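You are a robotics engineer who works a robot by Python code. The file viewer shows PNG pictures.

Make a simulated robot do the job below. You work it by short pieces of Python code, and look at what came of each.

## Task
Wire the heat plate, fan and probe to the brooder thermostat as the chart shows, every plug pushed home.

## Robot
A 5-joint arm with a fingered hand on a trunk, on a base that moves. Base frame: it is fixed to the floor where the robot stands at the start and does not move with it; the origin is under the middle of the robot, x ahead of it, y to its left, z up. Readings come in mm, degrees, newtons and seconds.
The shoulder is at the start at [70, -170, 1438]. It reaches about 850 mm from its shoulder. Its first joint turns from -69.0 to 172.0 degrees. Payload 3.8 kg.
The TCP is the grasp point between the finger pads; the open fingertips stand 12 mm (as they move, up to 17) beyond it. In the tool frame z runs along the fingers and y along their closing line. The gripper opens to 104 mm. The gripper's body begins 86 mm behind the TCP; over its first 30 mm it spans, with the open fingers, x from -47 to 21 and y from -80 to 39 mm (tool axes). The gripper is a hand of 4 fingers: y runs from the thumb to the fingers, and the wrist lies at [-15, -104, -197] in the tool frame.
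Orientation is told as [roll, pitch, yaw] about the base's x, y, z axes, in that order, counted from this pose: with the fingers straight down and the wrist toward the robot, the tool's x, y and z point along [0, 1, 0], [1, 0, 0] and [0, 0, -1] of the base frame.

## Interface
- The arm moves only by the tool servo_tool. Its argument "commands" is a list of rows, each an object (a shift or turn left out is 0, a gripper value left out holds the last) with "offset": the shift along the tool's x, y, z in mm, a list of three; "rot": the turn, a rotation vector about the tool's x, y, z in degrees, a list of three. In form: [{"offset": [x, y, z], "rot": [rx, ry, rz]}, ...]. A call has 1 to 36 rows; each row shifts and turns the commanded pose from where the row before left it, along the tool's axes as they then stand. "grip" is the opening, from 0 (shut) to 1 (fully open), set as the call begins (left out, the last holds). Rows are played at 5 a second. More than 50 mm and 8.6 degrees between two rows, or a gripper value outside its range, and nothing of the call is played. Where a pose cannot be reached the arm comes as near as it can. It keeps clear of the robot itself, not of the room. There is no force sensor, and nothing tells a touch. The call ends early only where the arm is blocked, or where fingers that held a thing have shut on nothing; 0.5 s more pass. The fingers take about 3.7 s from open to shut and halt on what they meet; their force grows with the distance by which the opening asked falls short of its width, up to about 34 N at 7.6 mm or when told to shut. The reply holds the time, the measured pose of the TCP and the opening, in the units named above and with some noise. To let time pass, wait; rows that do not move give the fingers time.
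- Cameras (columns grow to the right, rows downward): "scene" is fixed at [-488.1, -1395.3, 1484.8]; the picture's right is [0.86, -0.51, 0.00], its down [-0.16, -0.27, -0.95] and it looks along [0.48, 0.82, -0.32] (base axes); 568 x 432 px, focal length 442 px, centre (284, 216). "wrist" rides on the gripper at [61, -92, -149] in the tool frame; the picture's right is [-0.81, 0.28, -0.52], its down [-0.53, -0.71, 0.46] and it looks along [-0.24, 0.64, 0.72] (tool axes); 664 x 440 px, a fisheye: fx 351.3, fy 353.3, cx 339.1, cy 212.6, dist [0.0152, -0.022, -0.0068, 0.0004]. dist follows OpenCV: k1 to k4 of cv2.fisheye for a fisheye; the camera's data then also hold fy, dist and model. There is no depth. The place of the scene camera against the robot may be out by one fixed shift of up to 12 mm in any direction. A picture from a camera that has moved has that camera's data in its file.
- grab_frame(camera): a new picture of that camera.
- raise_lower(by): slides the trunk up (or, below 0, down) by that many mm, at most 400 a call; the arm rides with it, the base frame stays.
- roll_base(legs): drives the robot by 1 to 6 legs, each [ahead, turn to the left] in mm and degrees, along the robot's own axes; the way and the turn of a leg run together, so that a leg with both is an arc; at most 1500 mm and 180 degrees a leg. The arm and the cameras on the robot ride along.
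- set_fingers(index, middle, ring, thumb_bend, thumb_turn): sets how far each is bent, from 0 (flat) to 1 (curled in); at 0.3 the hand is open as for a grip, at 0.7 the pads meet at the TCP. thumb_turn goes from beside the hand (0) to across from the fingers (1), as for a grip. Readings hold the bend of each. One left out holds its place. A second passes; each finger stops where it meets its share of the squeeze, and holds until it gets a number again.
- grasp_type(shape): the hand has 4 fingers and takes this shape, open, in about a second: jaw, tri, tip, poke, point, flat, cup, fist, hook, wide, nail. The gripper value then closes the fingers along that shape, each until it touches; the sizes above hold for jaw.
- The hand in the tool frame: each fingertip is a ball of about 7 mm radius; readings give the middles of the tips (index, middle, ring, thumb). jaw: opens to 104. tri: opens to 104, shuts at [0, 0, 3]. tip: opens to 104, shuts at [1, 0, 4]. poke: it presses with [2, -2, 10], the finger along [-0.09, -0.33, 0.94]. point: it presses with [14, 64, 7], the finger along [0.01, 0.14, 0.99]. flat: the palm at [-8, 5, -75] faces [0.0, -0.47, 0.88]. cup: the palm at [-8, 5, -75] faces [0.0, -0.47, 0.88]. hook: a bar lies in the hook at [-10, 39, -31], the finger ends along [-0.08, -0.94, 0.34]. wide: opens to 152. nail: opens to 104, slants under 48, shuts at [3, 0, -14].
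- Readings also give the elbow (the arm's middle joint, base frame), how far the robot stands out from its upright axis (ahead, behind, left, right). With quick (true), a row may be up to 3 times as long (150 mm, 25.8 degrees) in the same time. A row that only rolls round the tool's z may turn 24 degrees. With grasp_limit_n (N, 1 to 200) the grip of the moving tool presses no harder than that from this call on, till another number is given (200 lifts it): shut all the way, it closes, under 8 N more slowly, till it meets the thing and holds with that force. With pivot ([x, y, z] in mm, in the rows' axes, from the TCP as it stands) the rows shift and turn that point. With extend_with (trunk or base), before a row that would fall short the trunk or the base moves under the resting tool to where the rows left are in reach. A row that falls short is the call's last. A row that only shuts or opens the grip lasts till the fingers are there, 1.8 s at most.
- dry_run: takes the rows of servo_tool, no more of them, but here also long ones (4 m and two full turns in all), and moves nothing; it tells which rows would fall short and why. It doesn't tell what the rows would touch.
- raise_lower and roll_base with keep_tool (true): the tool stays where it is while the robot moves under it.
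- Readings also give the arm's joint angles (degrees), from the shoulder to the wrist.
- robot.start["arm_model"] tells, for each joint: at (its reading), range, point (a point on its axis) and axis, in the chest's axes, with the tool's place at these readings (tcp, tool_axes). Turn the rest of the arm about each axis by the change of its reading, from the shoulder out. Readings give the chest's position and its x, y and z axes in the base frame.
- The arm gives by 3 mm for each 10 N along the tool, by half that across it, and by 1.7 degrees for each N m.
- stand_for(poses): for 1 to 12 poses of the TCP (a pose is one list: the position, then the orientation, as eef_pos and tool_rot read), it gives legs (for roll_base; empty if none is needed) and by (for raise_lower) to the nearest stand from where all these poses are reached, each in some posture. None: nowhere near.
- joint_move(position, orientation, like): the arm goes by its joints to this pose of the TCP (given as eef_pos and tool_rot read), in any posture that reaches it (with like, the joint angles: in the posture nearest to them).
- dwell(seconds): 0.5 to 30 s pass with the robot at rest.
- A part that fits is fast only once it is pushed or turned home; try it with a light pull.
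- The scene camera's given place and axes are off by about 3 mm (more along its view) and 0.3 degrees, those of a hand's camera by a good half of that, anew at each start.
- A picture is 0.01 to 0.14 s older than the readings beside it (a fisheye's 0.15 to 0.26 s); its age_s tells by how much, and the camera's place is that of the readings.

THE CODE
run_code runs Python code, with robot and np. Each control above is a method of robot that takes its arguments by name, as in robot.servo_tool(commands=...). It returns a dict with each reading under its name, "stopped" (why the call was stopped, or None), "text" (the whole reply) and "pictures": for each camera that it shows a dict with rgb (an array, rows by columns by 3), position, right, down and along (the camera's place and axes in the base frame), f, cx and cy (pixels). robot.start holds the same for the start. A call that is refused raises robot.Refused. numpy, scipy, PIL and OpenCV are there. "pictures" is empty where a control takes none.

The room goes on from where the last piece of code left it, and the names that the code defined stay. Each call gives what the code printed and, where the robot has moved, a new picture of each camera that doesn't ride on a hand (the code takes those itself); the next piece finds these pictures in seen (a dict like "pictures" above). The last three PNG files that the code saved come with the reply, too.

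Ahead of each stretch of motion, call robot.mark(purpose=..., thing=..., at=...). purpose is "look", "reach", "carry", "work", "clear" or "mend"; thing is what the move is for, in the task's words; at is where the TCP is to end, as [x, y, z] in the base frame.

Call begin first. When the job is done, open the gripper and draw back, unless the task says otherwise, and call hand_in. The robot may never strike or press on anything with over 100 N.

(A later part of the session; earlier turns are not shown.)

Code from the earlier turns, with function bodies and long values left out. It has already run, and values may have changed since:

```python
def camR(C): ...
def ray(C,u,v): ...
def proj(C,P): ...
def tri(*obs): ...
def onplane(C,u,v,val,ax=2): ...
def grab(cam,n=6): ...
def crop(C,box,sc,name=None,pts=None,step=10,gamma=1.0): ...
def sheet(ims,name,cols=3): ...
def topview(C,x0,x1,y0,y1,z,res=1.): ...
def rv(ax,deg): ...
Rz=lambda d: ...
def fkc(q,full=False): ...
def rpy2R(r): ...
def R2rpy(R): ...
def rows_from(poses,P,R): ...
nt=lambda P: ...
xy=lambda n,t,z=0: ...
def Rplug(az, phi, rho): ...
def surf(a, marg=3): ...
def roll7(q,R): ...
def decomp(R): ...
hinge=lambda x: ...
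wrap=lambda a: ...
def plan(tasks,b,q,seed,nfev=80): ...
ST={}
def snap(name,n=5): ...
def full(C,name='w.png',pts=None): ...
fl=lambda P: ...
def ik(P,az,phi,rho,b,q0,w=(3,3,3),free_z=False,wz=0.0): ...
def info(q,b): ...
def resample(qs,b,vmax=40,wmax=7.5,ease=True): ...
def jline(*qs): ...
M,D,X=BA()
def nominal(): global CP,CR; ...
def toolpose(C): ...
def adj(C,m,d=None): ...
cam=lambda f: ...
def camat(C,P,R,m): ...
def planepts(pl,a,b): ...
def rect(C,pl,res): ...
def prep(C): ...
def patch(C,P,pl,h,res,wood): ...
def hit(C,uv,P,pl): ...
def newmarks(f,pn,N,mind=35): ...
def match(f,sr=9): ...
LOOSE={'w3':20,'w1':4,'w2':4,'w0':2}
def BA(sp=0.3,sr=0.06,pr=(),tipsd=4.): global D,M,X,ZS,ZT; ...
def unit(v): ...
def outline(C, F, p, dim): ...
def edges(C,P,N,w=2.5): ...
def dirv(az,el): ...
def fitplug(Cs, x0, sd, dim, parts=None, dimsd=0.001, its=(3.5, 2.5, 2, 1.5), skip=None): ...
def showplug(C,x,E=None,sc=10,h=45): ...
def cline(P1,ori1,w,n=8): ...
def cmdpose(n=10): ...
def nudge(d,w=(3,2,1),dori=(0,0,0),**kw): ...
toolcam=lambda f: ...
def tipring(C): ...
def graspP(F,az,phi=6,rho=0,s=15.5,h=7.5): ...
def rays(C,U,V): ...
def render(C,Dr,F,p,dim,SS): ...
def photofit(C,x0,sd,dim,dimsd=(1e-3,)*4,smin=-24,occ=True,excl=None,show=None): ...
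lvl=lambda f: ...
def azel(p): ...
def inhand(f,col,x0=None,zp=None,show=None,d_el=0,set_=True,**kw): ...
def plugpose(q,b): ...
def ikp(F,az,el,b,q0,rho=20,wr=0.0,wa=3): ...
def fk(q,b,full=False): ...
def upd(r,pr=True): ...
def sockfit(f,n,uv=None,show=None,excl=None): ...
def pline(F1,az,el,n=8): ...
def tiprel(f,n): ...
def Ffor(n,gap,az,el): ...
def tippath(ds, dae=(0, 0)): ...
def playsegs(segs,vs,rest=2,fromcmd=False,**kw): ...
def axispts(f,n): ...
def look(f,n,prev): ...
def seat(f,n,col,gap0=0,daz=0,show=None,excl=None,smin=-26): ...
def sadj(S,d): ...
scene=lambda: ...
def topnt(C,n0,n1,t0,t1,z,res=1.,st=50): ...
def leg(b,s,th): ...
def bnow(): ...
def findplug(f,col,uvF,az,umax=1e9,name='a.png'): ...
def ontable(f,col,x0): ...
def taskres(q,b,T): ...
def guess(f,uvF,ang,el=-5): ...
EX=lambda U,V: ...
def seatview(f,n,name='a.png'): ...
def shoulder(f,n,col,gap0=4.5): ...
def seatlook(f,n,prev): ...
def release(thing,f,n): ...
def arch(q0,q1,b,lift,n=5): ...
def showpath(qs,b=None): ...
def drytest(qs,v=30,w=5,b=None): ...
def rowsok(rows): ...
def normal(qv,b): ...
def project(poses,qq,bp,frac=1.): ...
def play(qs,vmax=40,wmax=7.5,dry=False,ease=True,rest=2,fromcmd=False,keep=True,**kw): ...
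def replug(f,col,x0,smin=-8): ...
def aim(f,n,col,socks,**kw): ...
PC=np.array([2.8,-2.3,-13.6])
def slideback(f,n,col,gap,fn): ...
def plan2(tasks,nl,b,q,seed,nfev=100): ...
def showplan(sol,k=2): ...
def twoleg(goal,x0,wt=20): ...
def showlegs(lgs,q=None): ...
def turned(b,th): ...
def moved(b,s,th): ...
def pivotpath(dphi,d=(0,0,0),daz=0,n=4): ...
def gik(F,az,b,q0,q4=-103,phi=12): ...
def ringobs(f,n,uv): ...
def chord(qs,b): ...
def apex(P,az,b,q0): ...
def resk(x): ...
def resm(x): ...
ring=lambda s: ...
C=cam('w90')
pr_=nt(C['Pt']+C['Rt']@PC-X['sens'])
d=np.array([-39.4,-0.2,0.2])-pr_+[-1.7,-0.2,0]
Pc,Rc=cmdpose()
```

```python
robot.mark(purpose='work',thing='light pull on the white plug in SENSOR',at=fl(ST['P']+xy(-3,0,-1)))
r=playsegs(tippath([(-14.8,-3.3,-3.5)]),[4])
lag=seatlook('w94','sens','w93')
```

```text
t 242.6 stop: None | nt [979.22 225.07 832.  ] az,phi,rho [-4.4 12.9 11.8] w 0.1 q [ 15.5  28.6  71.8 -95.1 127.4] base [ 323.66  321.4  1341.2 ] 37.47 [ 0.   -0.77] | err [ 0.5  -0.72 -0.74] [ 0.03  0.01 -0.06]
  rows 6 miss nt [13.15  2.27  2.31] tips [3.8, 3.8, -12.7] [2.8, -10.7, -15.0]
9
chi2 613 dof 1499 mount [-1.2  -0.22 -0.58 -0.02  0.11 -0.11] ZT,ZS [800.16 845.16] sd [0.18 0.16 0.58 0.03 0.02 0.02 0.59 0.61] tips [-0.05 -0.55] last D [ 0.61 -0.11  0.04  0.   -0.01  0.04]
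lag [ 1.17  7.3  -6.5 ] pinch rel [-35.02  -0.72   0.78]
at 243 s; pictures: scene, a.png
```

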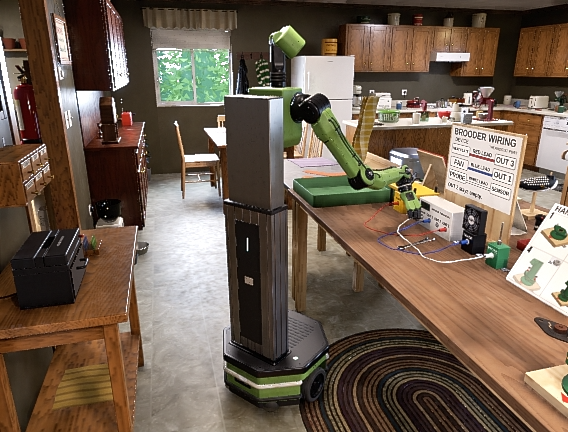

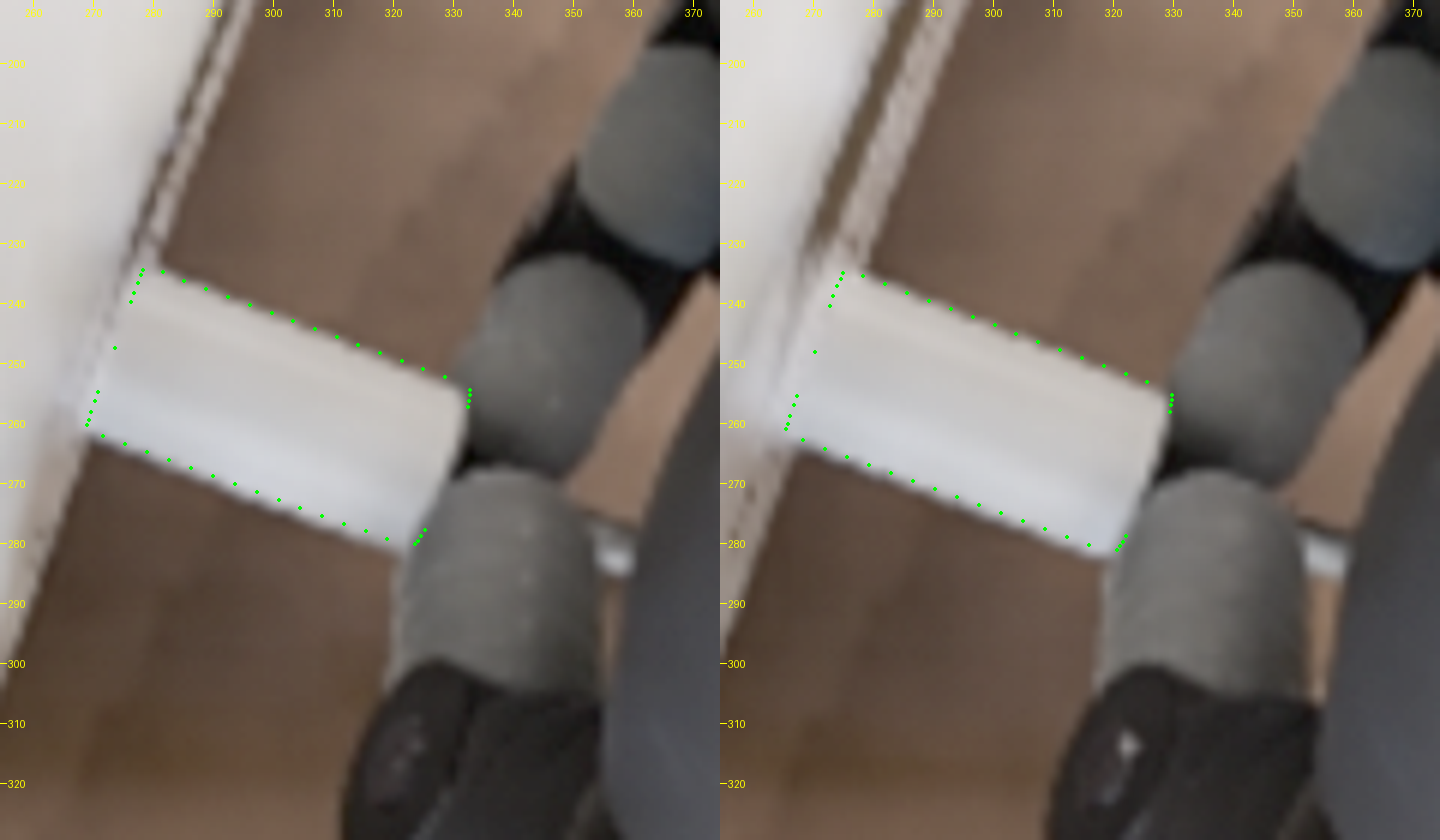

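```python
robot.mark(purpose='clear',thing='white plug in SENSOR',at=fl(xy(865,240,975)))
r=upd(robot.servo_tool(commands=[{'offset':[0,0,0]}],grip=0.21))
r=playsegs(tippath([(-6,5,22),(-32,6,45)]),[10,15])
snap('w95');print(match('w95'));BA();seatview('w95','sens');full(cam('w95'),'b.png')
qA=apex(xy(865,240,975),45,ST['b'],ST['q']);qs=jline(ST['q'],qA);showpath(qs)
r=play(qs,vmax=25,wmax=6,fromcmd=True,rest=5,grip=1.0)
snap('w96');LOOSE['w96']=2;print(match('w96'));BA();full(cam('w96'))
```

```text
t 243.7 stop: None | nt [975.85 224.87 831.8 ] az,phi,rho [-4.4 12.8 11.7] w 22.3 q [ 15.3  28.5  71.9 -95.2 127.5] base [ 322.76  320.53 1339.6 ] 37.44 [-0.02 -0.78] | err [0.11 0.41 1.81] [-0.03 -0.02  0.05]
t 245.6 stop: None | nt [945.48 230.14 876.1 ] az,phi,rho [-4.3 13.   9.7] w 22.2 q [  10.9   29.6   87.4 -107.6  128.7] base [ 322.79  320.43 1339.6 ] 37.45 [-0.01 -0.79] | err [0.35 0.14 1.19] [-0.05  0.02 -0.04]
  rows 9 miss nt [ 1.63 -0.24 -0.66] tips [2.0, 18.9, -12.6] [1.7, -20.0, -14.1]
10
chi2 633 dof 1519 mount [-1.19 -0.23 -0.54 -0.03  0.11 -0.11] ZT,ZS [800.12 845.12] sd [0.18 0.16 0.57 0.03 0.02 0.02 0.58 0.6 ] tips [ 0.02 -0.61] last D [ 0.56 -0.13 -0.56  0.11 -0.04  0.01]
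   q [  10.9   29.6   87.4 -107.6  128.7] nt [945.48 230.14 876.1 ] ori [-4.26 13.    9.76] elbow [ 654.  150. 1059.]
   q [   6.97   31.69   94.08 -106.79  125.27] nt [941.19 224.27 890.3 ] ori [ 2.43 15.06  8.53] elbow [ 644.  129. 1060.]
   q [   2.39   34.13  101.87 -105.85  121.27] nt [932.66 221.24 907.86] ori [10.53 16.93  6.6 ] elbow [ 633.  105. 1063.]
   q [  -1.54   36.22  108.54 -105.04  117.84] nt [922.2  221.75 923.35] ori [17.71 18.02  4.65] elbow [ 624.   85. 1068.]
   q [  -6.12   38.66  116.33 -104.1   113.84] nt [906.14 225.63 941.57] ori [26.35 18.63  2.19] elbow [ 615.   63. 1075.]
   q [ -10.04   40.75  123.01 -103.29  110.41] nt [888.98 231.32 957.08] ori [33.99 18.62  0.1 ] elbow [ 607.   45. 1083.]
   q [ -14.63   43.19  130.8  -102.35  106.4 ] nt [864.98 240.06 974.96] ori [43.2  18.05 -2.16] elbow [ 599.   26. 1095.]
t 249.6 stop: None | nt [869.85 243.98 970.3 ] az,phi,rho [43.4 18.  -1.4] w 95.2 q [ -13.6   42.   129.3 -101.4  105.3] base [ 322.86  320.55 1339.6 ] 37.45 [-0.01 -0.78] | err [ 0.84 -0.76  1.67] [-0.01  0.08  0.02]
  rows 15 miss nt [ 4.87  3.91 -4.66] []
19
chi2 665 dof 1557 mount [-1.15 -0.19 -0.58 -0.04  0.12 -0.12] ZT,ZS [800.1  845.05] sd [0.17 0.16 0.55 0.03 0.02 0.02 0.57 0.58] tips [ 0.   -0.59] last D [-0.09  0.71  0.42  0.09 -0.01 -0.03]
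at 250 s; pictures: scene, a.png, b.png, w.png
```

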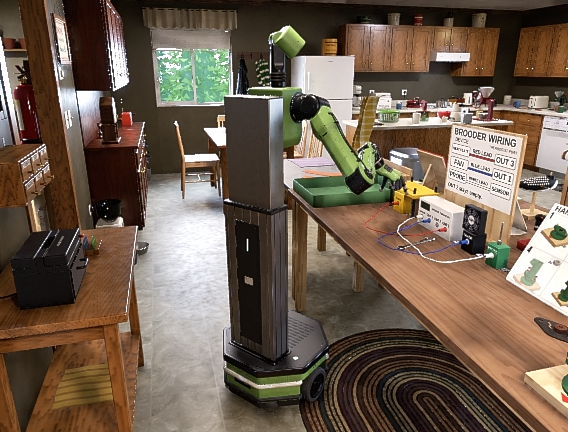

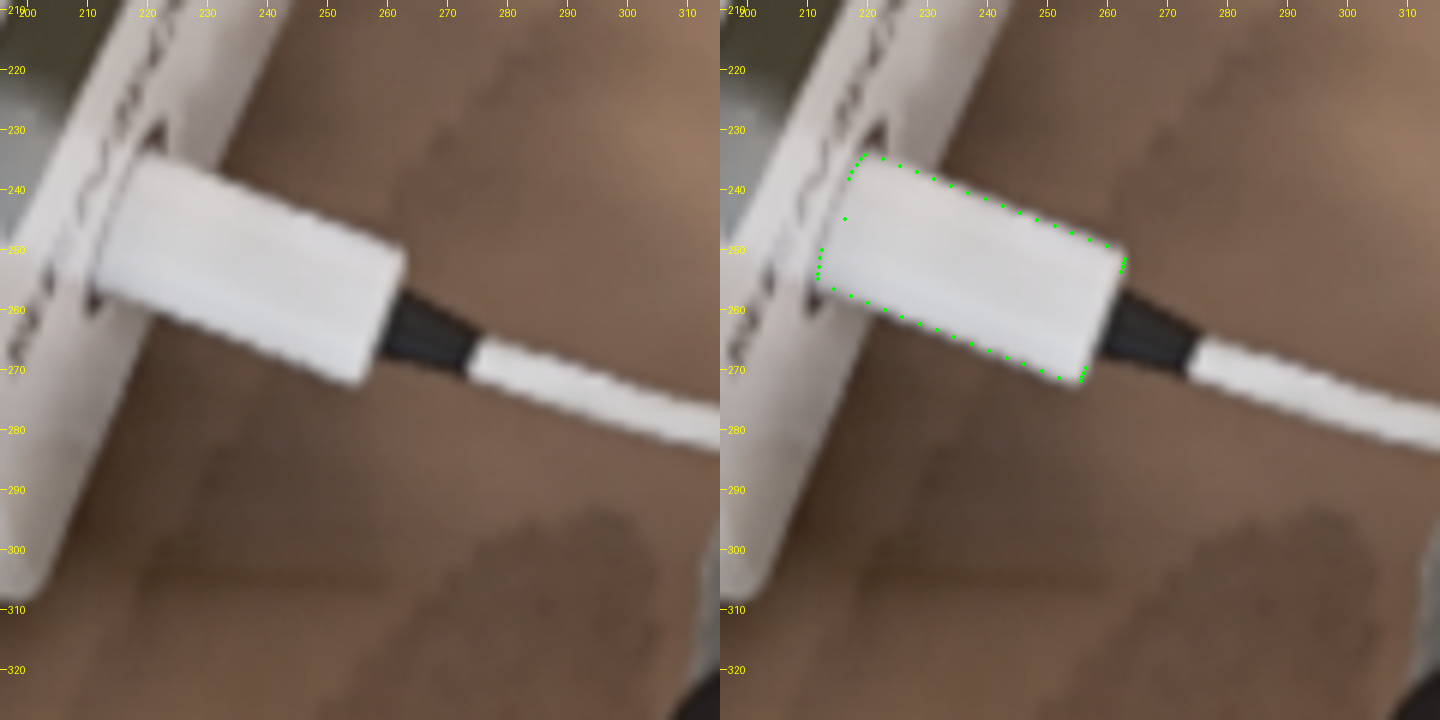

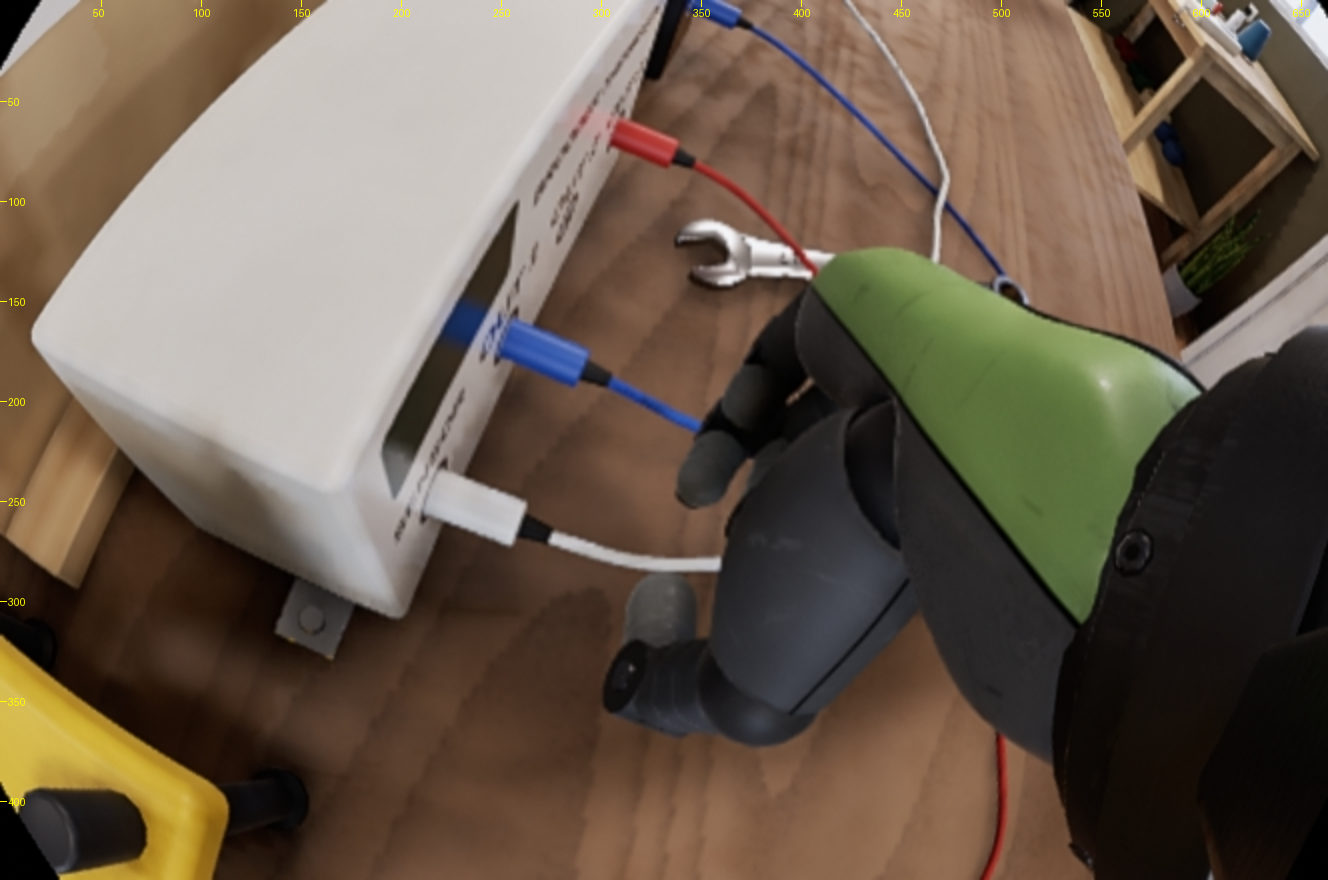

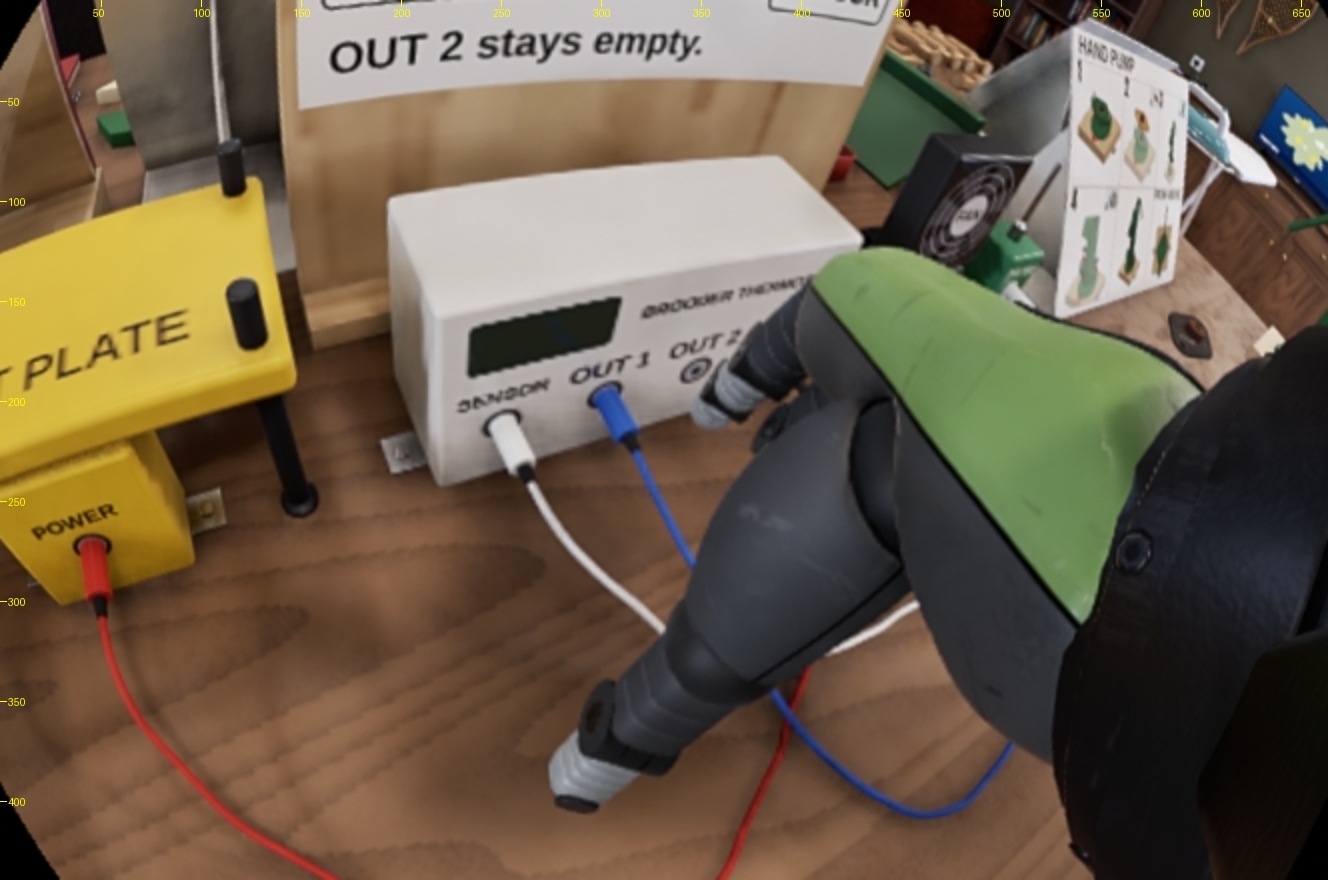

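```python
ims=[]
for f,n in (('w96','heat'),('w95','sens'),('w95','o1'),('w95','o3'),('w95','fan'),('w96','probe')):
    C=cam(f);u=proj(C,X[n]+xy(-14,0,0));h=35 if n in ('sens','o1') else 25 if n!='probe' else 14
    ims.append(crop(C,(u[0]-h,u[1]-h,u[0]+h,u[1]+h),225/h,gamma=.7,pts=axispts(f,n)))
sheet(ims,'a.png',3)
S=scene();crop(S,(350,170,530,290),7,'s.png',step=50)
pts=np.array([X[n]+xy(-s,0,0) for n in ('fan','probe') for s in (0,28,37)]);crop(S,(450,232,500,265),20,'b.png',pts=proj(S,pts))
C=cam('w91');print('spanner ring',nt(onplane(C,552,135,808)),'jaw',nt(onplane(C,405,104,806)))
C=cam('w95');print('spanner ring',nt(onplane(C,504,145,808)))
```

```text
spanner ring [778.41 -12.4  808.  ] jaw [953.74  54.11 806.  ]
spanner ring [779.27 -15.44 808.  ]
at 252 s; pictures: a.png, s.png, b.png
```

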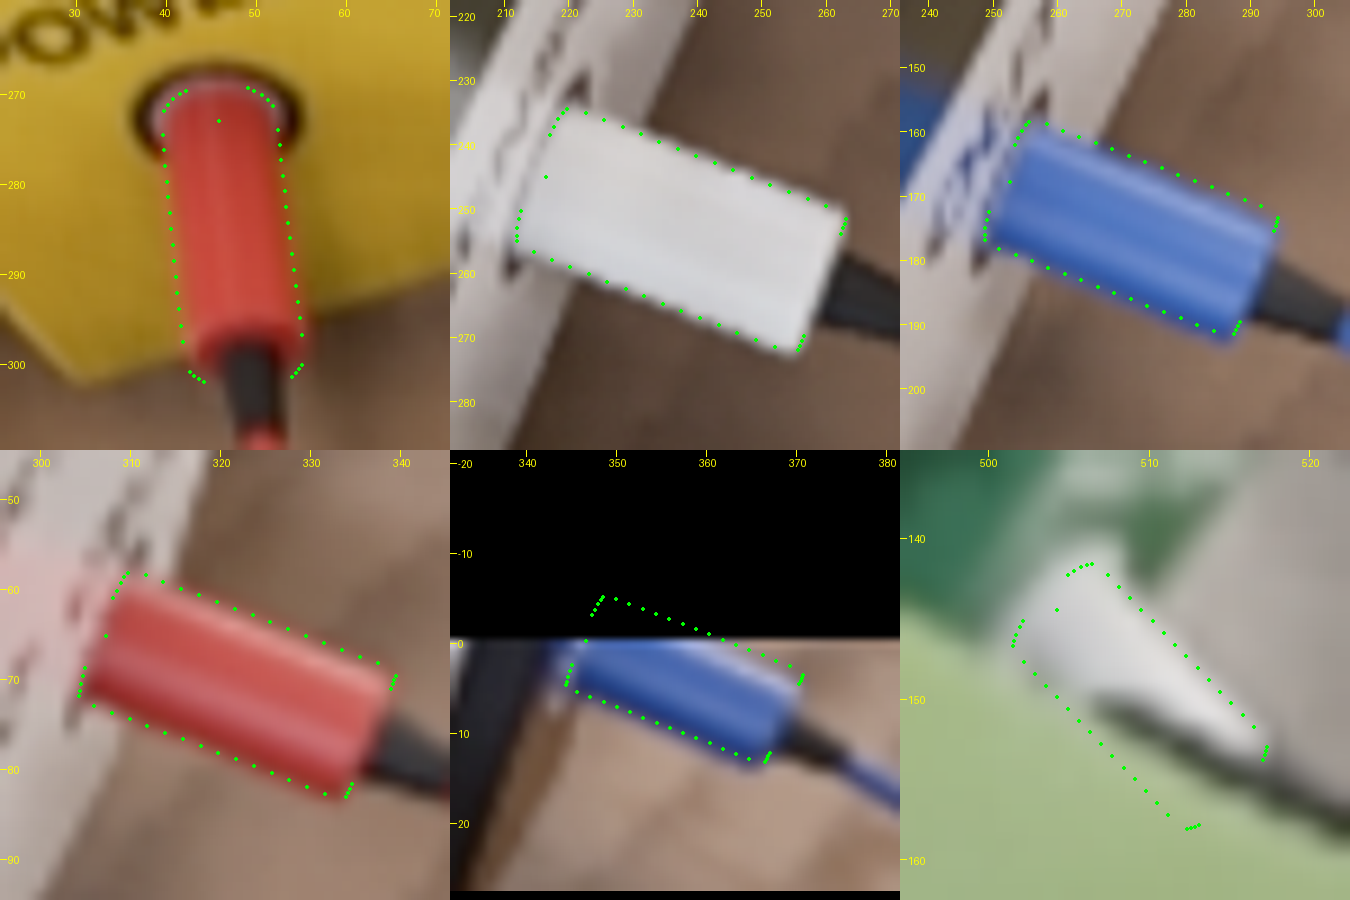

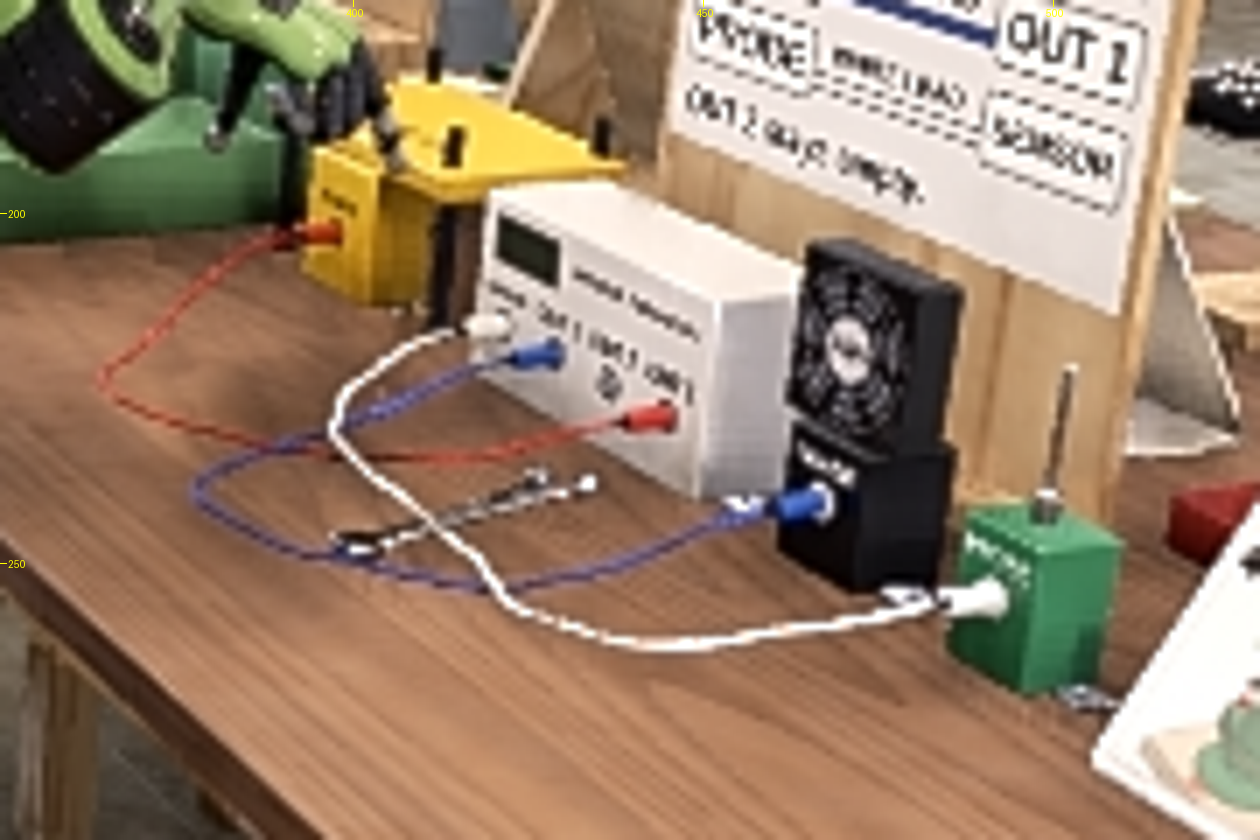

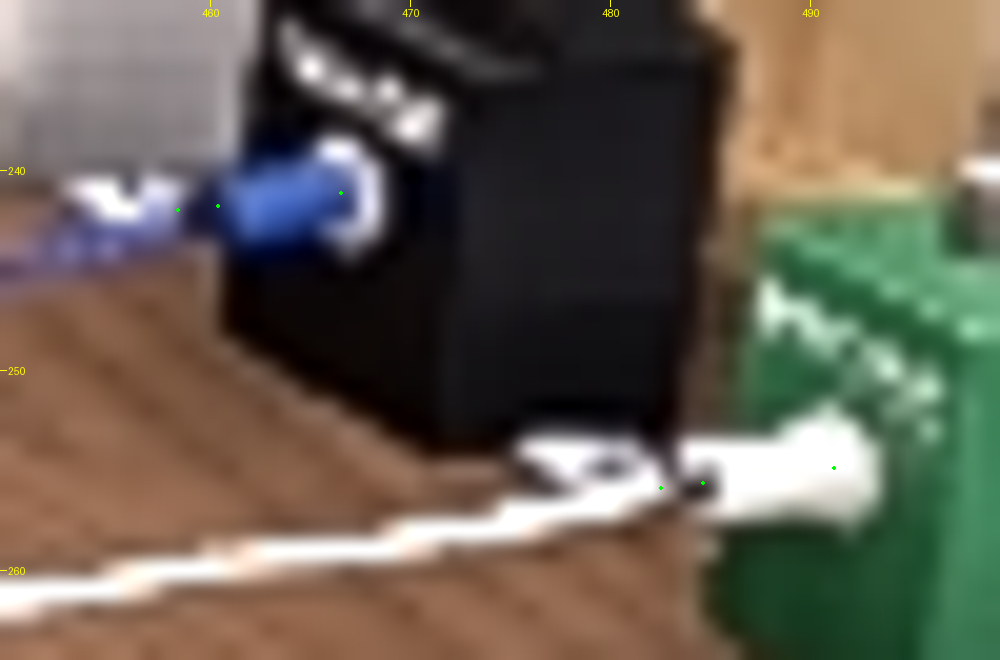

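Request:
hand_in()

```text
Handed in.
```

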